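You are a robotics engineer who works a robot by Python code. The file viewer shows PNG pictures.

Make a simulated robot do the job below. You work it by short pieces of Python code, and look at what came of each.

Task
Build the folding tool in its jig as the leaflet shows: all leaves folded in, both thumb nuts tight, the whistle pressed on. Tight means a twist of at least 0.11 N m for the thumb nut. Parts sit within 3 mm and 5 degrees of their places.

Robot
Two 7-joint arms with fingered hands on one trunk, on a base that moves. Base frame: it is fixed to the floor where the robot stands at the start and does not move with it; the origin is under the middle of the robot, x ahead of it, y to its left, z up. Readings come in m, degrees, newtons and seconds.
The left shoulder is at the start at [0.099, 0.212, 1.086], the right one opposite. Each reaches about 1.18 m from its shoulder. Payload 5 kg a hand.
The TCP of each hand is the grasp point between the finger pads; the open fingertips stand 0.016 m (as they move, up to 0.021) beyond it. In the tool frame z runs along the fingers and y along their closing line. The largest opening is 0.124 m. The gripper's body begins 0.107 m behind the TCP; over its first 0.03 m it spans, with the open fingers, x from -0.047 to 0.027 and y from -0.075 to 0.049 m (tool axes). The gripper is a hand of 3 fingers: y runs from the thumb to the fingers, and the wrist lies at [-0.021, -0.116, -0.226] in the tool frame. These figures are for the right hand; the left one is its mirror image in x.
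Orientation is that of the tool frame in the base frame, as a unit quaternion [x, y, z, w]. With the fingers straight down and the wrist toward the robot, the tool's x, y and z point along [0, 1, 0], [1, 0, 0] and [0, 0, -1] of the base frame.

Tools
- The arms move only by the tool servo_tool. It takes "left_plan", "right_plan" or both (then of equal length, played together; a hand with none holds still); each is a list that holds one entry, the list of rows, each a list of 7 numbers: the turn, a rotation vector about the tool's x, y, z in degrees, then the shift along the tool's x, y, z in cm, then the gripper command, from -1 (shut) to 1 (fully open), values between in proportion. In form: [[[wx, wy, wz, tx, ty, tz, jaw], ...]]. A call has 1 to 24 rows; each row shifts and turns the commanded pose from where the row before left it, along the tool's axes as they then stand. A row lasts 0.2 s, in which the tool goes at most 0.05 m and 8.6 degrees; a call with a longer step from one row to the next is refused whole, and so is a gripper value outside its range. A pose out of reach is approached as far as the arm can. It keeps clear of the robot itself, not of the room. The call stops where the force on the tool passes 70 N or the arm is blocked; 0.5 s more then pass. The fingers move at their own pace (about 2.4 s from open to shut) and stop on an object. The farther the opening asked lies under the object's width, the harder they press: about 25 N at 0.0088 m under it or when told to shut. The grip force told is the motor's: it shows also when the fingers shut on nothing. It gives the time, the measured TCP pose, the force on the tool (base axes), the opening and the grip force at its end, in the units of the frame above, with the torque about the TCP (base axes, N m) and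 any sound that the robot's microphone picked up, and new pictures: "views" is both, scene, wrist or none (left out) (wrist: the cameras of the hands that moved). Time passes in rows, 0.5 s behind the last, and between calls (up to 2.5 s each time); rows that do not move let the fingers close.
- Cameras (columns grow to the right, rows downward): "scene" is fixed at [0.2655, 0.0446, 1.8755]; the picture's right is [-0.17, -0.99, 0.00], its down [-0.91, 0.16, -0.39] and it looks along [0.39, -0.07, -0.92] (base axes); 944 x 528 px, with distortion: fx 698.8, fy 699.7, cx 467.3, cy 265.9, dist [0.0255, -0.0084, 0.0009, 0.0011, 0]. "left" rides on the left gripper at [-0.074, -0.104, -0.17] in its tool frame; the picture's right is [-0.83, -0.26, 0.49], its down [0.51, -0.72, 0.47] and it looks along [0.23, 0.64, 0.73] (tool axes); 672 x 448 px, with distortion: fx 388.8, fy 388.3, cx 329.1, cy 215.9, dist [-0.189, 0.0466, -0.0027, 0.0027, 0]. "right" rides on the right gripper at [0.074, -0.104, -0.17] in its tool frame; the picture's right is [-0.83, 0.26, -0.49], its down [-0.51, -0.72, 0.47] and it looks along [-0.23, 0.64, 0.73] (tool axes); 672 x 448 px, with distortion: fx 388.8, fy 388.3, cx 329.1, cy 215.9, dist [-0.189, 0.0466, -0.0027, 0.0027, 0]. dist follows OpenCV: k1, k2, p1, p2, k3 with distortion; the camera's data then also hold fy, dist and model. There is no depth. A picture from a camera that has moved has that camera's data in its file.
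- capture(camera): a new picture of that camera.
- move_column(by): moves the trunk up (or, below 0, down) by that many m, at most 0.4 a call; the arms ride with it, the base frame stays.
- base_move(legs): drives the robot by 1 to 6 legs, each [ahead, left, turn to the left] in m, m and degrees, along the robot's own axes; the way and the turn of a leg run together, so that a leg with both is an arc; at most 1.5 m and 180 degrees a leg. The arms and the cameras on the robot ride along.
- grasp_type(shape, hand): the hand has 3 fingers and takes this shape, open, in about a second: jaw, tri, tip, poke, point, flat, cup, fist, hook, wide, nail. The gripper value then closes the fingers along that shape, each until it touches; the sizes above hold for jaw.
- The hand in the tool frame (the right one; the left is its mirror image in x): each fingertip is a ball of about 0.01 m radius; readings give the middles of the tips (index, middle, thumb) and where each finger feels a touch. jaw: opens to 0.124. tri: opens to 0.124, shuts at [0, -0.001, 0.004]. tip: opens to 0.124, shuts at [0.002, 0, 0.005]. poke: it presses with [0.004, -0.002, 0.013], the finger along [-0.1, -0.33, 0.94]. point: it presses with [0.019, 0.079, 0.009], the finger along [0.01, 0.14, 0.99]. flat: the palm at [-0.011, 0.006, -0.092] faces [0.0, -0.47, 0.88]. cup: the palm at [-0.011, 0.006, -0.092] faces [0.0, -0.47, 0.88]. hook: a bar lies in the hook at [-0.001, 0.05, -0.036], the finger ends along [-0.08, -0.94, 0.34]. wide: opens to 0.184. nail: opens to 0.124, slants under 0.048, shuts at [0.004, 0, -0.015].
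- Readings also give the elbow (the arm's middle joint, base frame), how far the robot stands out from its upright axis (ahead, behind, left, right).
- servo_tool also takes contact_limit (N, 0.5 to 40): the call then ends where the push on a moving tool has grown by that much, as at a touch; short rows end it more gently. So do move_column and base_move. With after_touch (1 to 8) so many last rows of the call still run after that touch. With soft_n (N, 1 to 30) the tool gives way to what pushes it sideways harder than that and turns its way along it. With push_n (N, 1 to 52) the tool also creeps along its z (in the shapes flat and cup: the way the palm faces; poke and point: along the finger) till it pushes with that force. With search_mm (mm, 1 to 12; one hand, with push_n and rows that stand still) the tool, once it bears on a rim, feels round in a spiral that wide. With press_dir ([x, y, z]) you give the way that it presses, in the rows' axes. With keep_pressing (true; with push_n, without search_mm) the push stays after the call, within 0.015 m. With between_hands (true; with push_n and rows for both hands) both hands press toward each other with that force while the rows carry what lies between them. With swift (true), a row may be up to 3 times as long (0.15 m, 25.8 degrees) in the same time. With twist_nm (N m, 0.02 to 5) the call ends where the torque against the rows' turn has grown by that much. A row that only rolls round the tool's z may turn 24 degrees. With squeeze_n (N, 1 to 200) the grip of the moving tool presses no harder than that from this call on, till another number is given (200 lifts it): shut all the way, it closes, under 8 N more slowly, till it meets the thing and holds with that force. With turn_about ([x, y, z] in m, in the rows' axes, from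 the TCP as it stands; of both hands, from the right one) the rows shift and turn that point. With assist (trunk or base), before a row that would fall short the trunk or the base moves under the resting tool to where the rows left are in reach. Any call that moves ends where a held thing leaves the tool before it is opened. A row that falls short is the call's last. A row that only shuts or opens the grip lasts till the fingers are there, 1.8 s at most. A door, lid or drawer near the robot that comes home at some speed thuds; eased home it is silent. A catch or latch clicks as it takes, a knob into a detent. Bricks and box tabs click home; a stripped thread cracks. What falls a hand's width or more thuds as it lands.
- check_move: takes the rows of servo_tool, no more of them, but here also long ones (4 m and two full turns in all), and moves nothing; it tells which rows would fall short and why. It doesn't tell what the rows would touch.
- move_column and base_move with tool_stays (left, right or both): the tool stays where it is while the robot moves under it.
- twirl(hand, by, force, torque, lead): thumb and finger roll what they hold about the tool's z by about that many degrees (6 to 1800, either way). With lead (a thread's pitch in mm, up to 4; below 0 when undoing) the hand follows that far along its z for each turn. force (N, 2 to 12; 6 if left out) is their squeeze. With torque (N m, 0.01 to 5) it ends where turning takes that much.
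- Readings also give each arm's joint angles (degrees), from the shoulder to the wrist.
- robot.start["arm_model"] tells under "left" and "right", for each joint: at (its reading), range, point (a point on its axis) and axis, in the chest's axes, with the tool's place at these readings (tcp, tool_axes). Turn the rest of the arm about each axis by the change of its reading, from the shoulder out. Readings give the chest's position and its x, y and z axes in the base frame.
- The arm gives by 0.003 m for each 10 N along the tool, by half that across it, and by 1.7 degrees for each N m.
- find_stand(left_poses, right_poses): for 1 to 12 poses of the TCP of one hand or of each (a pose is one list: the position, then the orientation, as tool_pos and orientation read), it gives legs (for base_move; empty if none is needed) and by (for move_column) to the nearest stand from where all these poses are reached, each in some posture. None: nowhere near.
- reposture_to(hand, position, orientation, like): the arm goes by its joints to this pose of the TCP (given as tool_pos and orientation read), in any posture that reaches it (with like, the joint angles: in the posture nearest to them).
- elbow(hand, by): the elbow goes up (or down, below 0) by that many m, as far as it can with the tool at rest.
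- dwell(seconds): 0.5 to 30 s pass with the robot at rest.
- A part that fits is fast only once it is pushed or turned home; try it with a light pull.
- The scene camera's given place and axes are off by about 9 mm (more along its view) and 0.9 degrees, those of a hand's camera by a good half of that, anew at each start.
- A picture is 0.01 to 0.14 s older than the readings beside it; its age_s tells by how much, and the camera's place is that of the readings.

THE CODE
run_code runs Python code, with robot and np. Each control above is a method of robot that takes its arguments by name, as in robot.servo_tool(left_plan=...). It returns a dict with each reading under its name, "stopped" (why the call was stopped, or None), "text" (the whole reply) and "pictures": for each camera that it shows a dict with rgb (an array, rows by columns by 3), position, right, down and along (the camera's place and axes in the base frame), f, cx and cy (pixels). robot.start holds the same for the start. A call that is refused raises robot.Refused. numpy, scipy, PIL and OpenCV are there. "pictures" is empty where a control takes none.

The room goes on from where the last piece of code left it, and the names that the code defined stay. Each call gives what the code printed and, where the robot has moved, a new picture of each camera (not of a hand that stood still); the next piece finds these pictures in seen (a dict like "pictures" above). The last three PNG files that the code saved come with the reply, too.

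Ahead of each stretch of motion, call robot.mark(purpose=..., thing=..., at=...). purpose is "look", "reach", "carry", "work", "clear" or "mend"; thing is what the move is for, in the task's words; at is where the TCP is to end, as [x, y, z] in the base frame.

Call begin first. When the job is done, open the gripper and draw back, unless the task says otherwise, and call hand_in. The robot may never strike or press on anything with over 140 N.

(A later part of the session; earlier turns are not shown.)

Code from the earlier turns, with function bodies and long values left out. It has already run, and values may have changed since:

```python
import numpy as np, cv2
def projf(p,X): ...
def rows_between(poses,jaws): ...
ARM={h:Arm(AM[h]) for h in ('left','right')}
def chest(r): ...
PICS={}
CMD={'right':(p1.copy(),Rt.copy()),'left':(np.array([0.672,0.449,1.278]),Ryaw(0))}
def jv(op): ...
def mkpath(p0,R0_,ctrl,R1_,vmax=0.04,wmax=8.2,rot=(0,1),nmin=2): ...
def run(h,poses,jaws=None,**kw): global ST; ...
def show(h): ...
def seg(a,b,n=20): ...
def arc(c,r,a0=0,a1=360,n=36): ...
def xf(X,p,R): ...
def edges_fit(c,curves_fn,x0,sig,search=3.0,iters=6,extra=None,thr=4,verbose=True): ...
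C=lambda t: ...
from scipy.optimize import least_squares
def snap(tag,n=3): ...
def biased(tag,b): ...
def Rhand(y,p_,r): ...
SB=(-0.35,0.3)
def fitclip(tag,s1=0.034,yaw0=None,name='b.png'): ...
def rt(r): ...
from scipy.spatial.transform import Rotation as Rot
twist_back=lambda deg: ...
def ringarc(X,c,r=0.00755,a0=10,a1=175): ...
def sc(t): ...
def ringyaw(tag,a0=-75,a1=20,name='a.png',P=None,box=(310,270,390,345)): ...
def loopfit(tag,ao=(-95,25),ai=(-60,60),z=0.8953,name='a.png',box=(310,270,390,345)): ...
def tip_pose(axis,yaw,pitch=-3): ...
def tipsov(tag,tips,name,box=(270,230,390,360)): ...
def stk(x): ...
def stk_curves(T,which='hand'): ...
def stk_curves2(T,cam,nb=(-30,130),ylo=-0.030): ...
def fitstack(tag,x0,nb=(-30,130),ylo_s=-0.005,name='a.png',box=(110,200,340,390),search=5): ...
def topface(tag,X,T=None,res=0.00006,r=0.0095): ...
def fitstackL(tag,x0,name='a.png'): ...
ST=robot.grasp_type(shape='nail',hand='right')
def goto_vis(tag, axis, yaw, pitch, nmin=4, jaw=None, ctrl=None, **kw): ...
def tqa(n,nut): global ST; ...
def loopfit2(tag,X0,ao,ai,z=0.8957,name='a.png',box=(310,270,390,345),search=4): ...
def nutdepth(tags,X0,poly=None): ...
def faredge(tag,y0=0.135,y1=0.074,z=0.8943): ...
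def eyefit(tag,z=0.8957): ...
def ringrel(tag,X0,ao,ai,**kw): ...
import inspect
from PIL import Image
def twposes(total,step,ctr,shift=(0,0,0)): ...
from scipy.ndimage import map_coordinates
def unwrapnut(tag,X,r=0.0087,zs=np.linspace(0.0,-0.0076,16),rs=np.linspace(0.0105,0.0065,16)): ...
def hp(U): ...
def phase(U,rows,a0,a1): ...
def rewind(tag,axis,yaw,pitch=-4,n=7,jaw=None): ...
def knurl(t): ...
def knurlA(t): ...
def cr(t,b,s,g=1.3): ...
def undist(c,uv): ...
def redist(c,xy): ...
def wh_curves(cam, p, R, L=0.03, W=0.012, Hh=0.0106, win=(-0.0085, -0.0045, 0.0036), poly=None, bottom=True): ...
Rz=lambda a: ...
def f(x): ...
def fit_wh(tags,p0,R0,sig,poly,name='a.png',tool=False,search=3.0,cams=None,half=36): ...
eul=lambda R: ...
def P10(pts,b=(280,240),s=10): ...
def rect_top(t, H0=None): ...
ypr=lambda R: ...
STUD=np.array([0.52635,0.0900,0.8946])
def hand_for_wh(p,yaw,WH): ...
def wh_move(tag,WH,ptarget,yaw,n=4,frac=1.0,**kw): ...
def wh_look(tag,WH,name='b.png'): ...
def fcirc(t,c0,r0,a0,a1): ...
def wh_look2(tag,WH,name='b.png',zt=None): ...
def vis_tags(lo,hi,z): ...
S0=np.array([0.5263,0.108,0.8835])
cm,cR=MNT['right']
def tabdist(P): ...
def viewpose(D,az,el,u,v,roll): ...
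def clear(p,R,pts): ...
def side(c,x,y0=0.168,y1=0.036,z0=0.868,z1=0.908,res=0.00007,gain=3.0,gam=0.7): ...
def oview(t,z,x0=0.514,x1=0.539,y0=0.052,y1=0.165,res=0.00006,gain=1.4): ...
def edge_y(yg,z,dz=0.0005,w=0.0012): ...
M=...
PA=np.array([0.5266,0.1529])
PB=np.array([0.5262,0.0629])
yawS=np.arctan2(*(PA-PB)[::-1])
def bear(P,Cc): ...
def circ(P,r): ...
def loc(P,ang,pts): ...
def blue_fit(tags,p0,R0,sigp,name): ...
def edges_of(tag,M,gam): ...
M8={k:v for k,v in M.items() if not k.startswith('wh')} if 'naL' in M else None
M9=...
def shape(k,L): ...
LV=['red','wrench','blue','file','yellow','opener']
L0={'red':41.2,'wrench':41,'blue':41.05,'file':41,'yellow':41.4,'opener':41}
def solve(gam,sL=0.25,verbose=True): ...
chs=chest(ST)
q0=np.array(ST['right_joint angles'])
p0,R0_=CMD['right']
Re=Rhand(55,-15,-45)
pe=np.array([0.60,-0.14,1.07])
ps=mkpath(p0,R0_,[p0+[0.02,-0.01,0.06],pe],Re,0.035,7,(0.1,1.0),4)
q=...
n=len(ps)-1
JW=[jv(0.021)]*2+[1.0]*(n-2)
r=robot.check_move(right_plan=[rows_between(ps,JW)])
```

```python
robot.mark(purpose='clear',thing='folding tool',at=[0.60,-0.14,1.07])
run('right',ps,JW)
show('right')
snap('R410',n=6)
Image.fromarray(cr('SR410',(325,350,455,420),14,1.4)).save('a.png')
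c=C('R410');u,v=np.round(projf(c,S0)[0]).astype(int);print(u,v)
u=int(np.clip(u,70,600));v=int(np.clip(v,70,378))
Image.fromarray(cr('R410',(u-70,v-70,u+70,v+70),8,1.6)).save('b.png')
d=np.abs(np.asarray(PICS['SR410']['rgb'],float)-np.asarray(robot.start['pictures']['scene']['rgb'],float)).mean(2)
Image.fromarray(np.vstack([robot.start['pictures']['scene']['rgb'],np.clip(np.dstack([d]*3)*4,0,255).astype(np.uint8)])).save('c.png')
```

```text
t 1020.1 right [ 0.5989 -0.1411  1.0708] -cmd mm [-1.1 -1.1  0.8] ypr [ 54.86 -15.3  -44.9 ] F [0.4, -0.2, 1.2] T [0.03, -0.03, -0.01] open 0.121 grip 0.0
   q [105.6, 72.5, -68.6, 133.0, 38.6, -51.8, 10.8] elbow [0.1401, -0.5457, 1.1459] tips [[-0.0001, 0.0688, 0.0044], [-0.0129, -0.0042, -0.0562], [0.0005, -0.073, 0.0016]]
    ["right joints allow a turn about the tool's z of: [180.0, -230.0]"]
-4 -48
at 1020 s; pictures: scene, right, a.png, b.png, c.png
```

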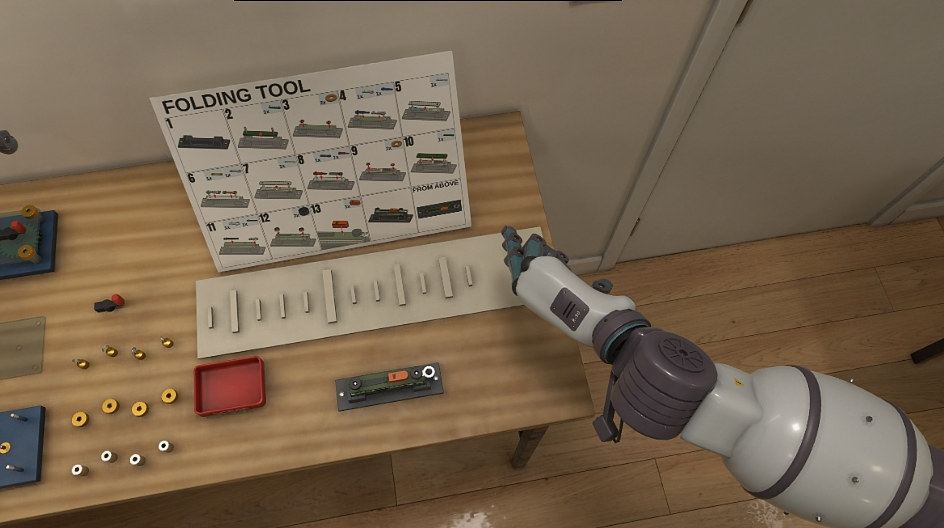

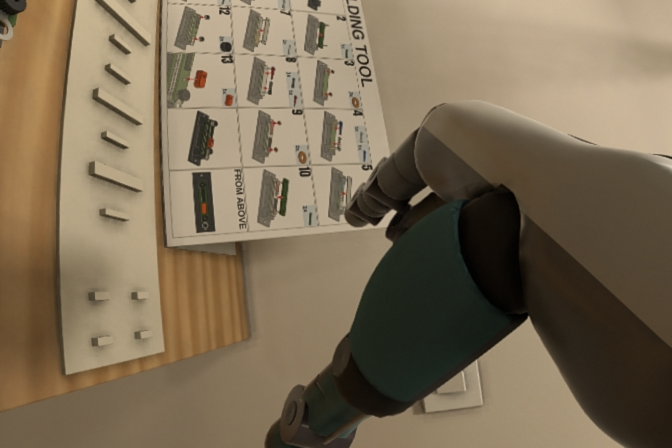

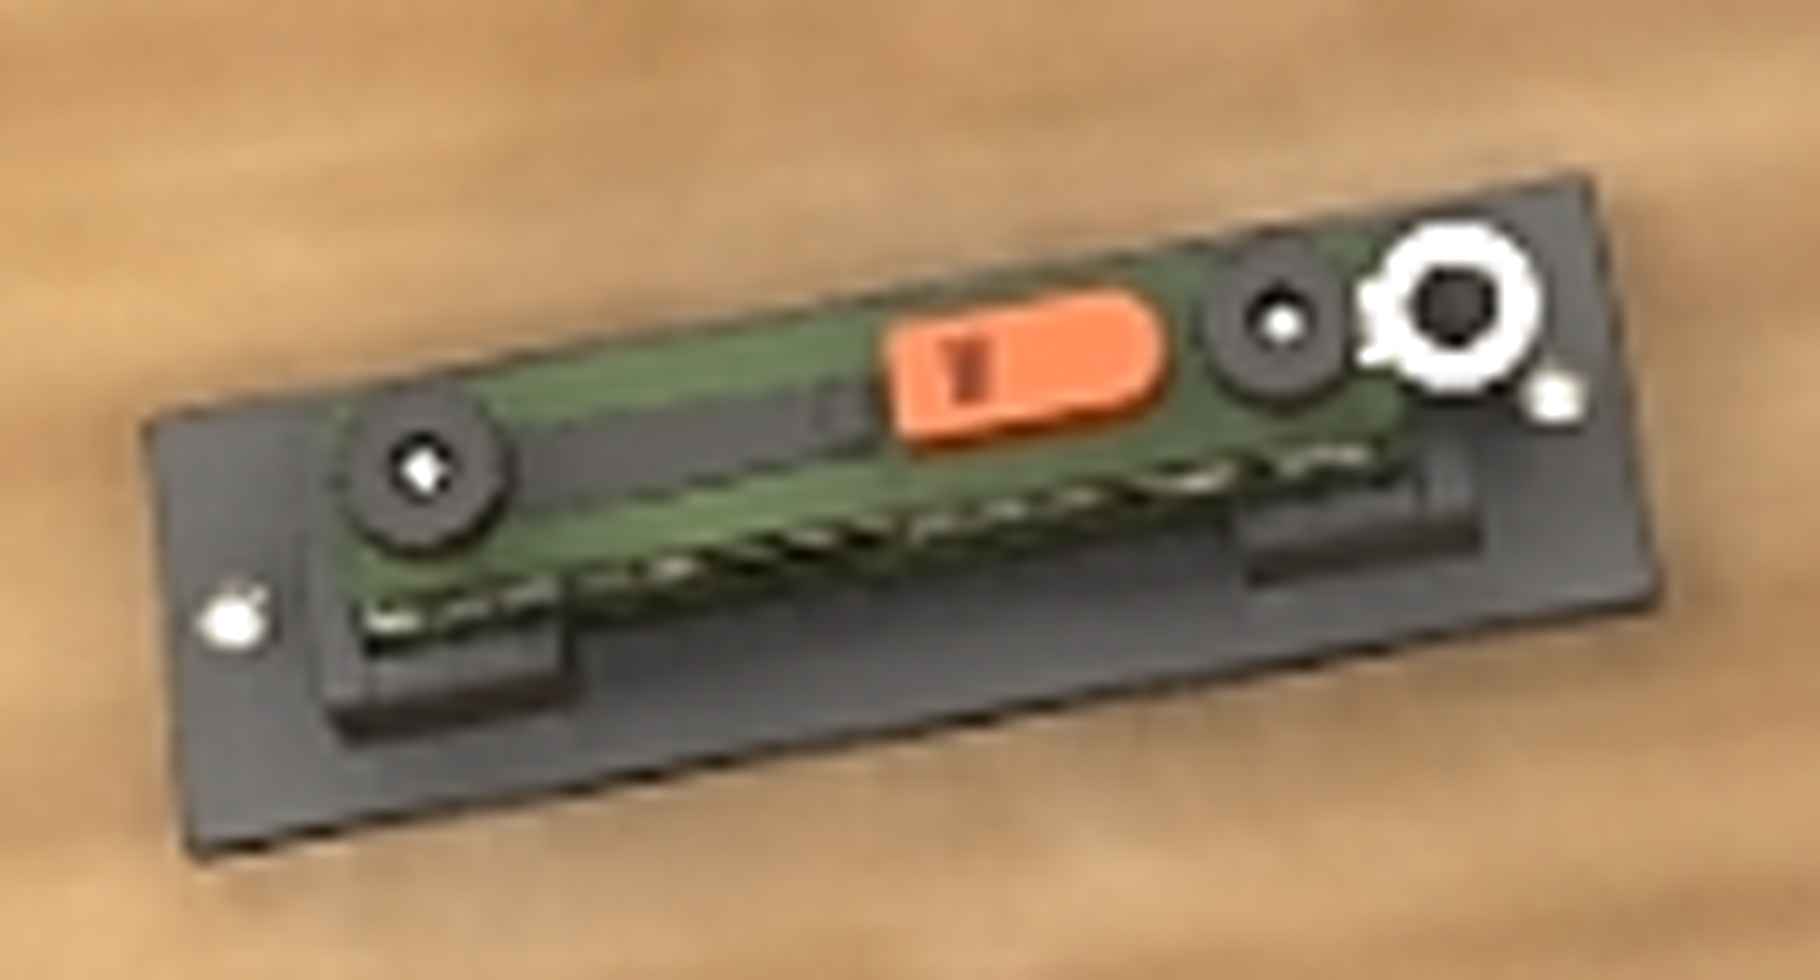

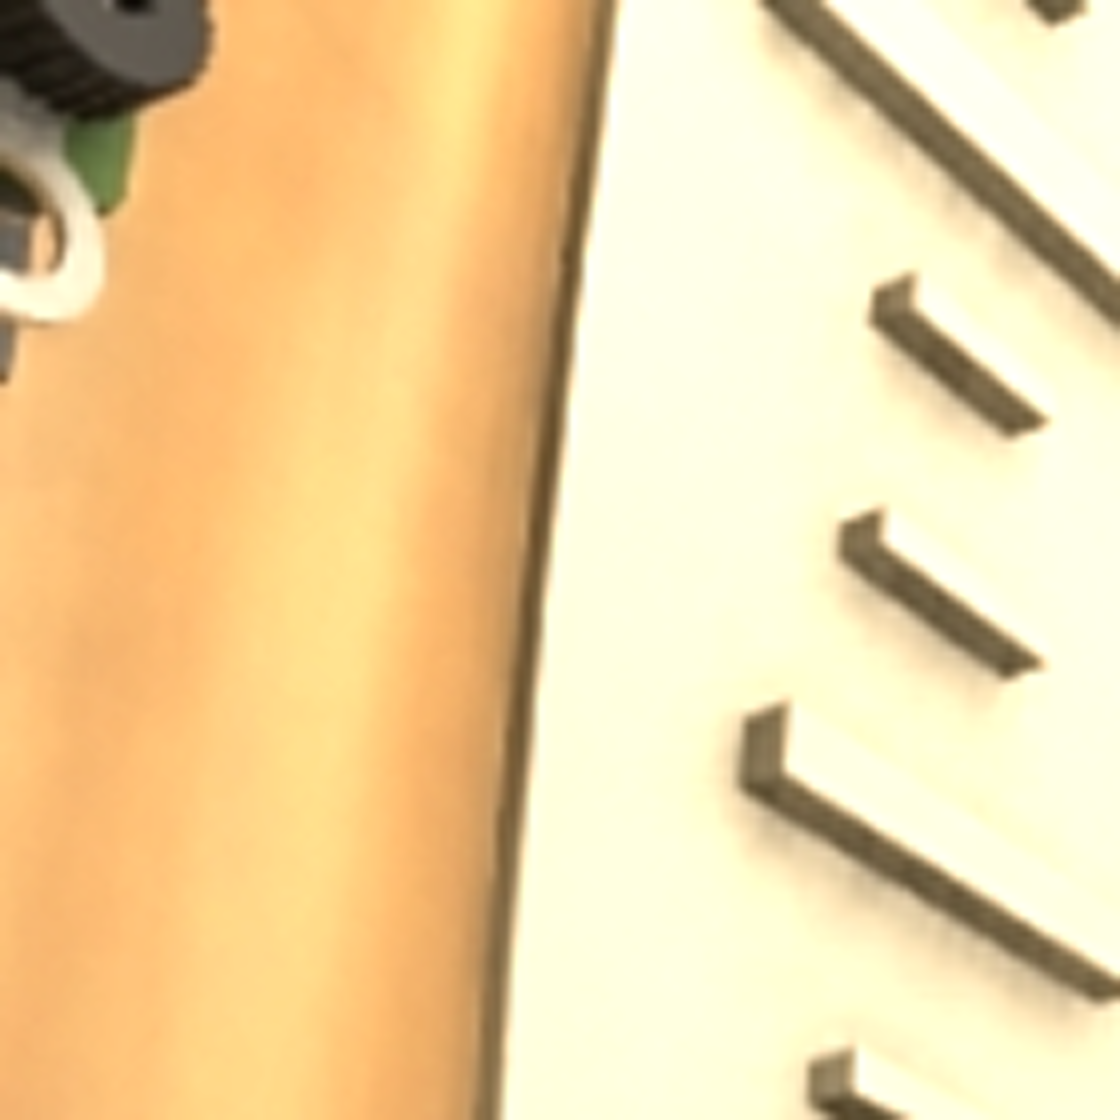

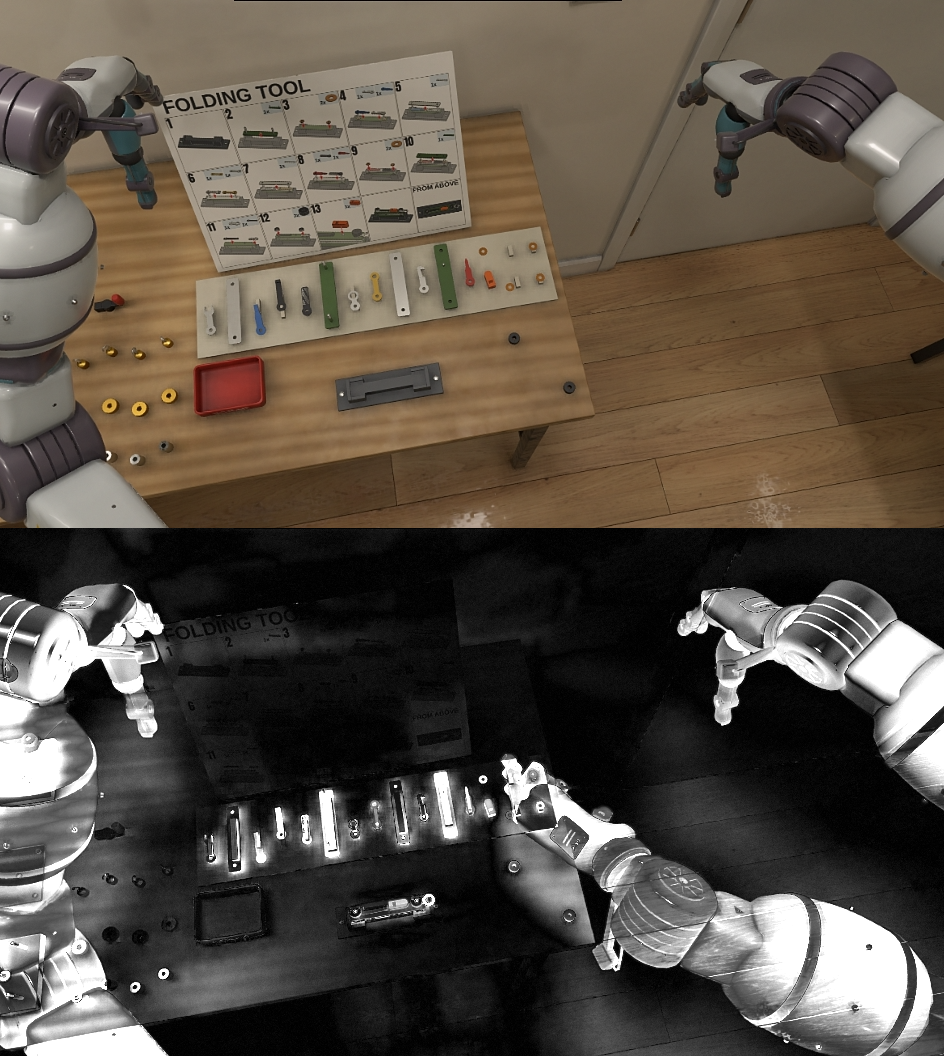

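```python
s=biased('SR410',SB)
def circfit(X0,r,a0=0,a1=360,sig=0.002):
    f=lambda x:[[arc(np.array(X0)+[x[0],x[1],0],r_+x[2+i],a0,a1,24) for i,r_ in enumerate(r)]]
    x=edges_fit([s],f,np.zeros(2+len(r)),[sig,sig]+[0.0008]*len(r),search=2,verbose=False);return np.array(X0)+[x[0],x[1],0]
a=circfit((0.5266,0.1529,0.9025),[0.0018]);b=circfit((0.5262,0.0629,0.9025),[0.0018]);r_=circfit((0.5264,0.0448,0.8950),[0.009,0.0045],-200,20)
ys=np.degrees(np.arctan2(*(b-a)[1::-1]));print(a,b,r_,'scale',ys,'ring vs scale',np.degrees(np.arctan2(*(r_-b)[1::-1]))-ys)
pw,Rw=fit_wh(['R407'],STUD+[0,0,-0.0005],Rz(np.radians(-90.5)),[0.001,0.001,0.0005,0.02,0.02,0.05],[P10([(1060,760),(1100,660),(1170,610),(1240,595),(1320,615),(1380,690),(1395,900),(1060,900)],(160,220),7)],name='a.png')
print('whistle',pw,eul(Rw))
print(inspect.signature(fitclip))
c=C('R407');f=lambda x:[[xf(X,np.array([0.5266+x[0],0.1529,0.8948]),Rz(np.radians(-90)+x[1])) for X in (seg((0.014,0.004+x[2],0),(0.038,0.004+x[2],0),20),seg((0.014,-0.004-x[2],0),(0.038,-0.004-x[2],0),20))]]
x=edges_fit([c],f,np.zeros(3),(0.001,0.05,0.001),search=3);print('clip vs world',np.degrees(x[1]))
```

```text
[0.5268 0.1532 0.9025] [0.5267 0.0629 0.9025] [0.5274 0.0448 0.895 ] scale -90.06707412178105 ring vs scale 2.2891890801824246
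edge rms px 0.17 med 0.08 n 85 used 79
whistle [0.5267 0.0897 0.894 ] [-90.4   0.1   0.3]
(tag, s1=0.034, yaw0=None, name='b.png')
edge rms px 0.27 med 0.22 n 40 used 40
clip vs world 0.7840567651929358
at 1020 s; pictures: a.png
```

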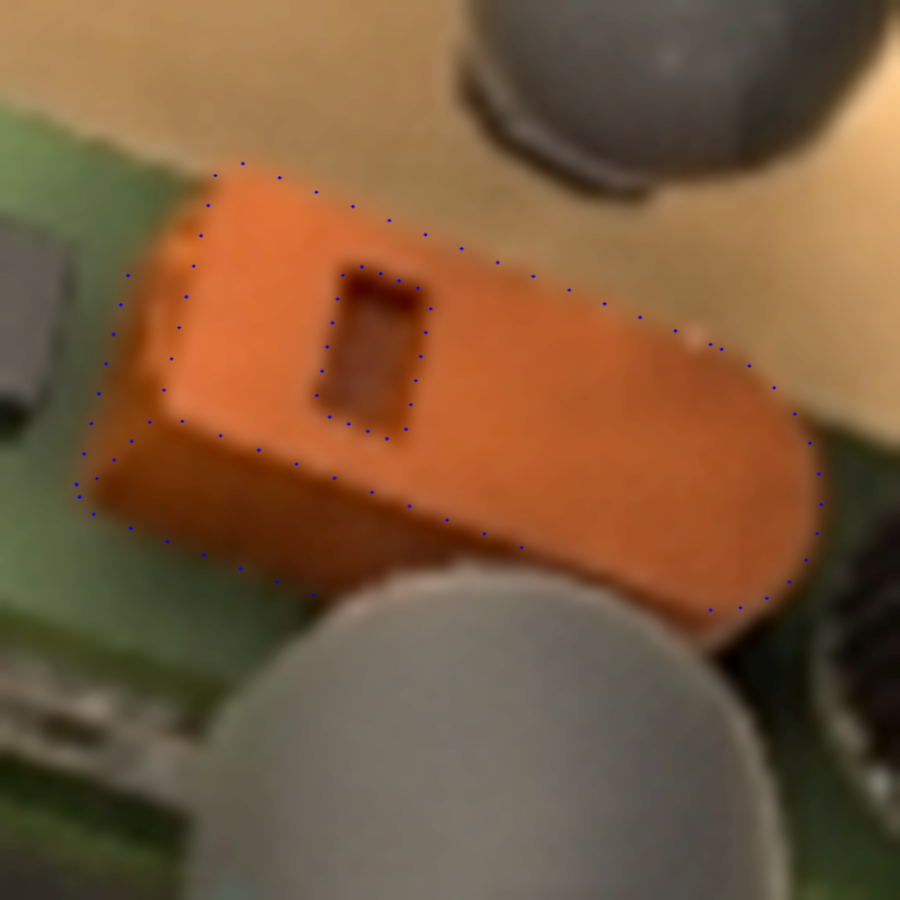

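Request:
hand_in()

```text
Handed in.
```

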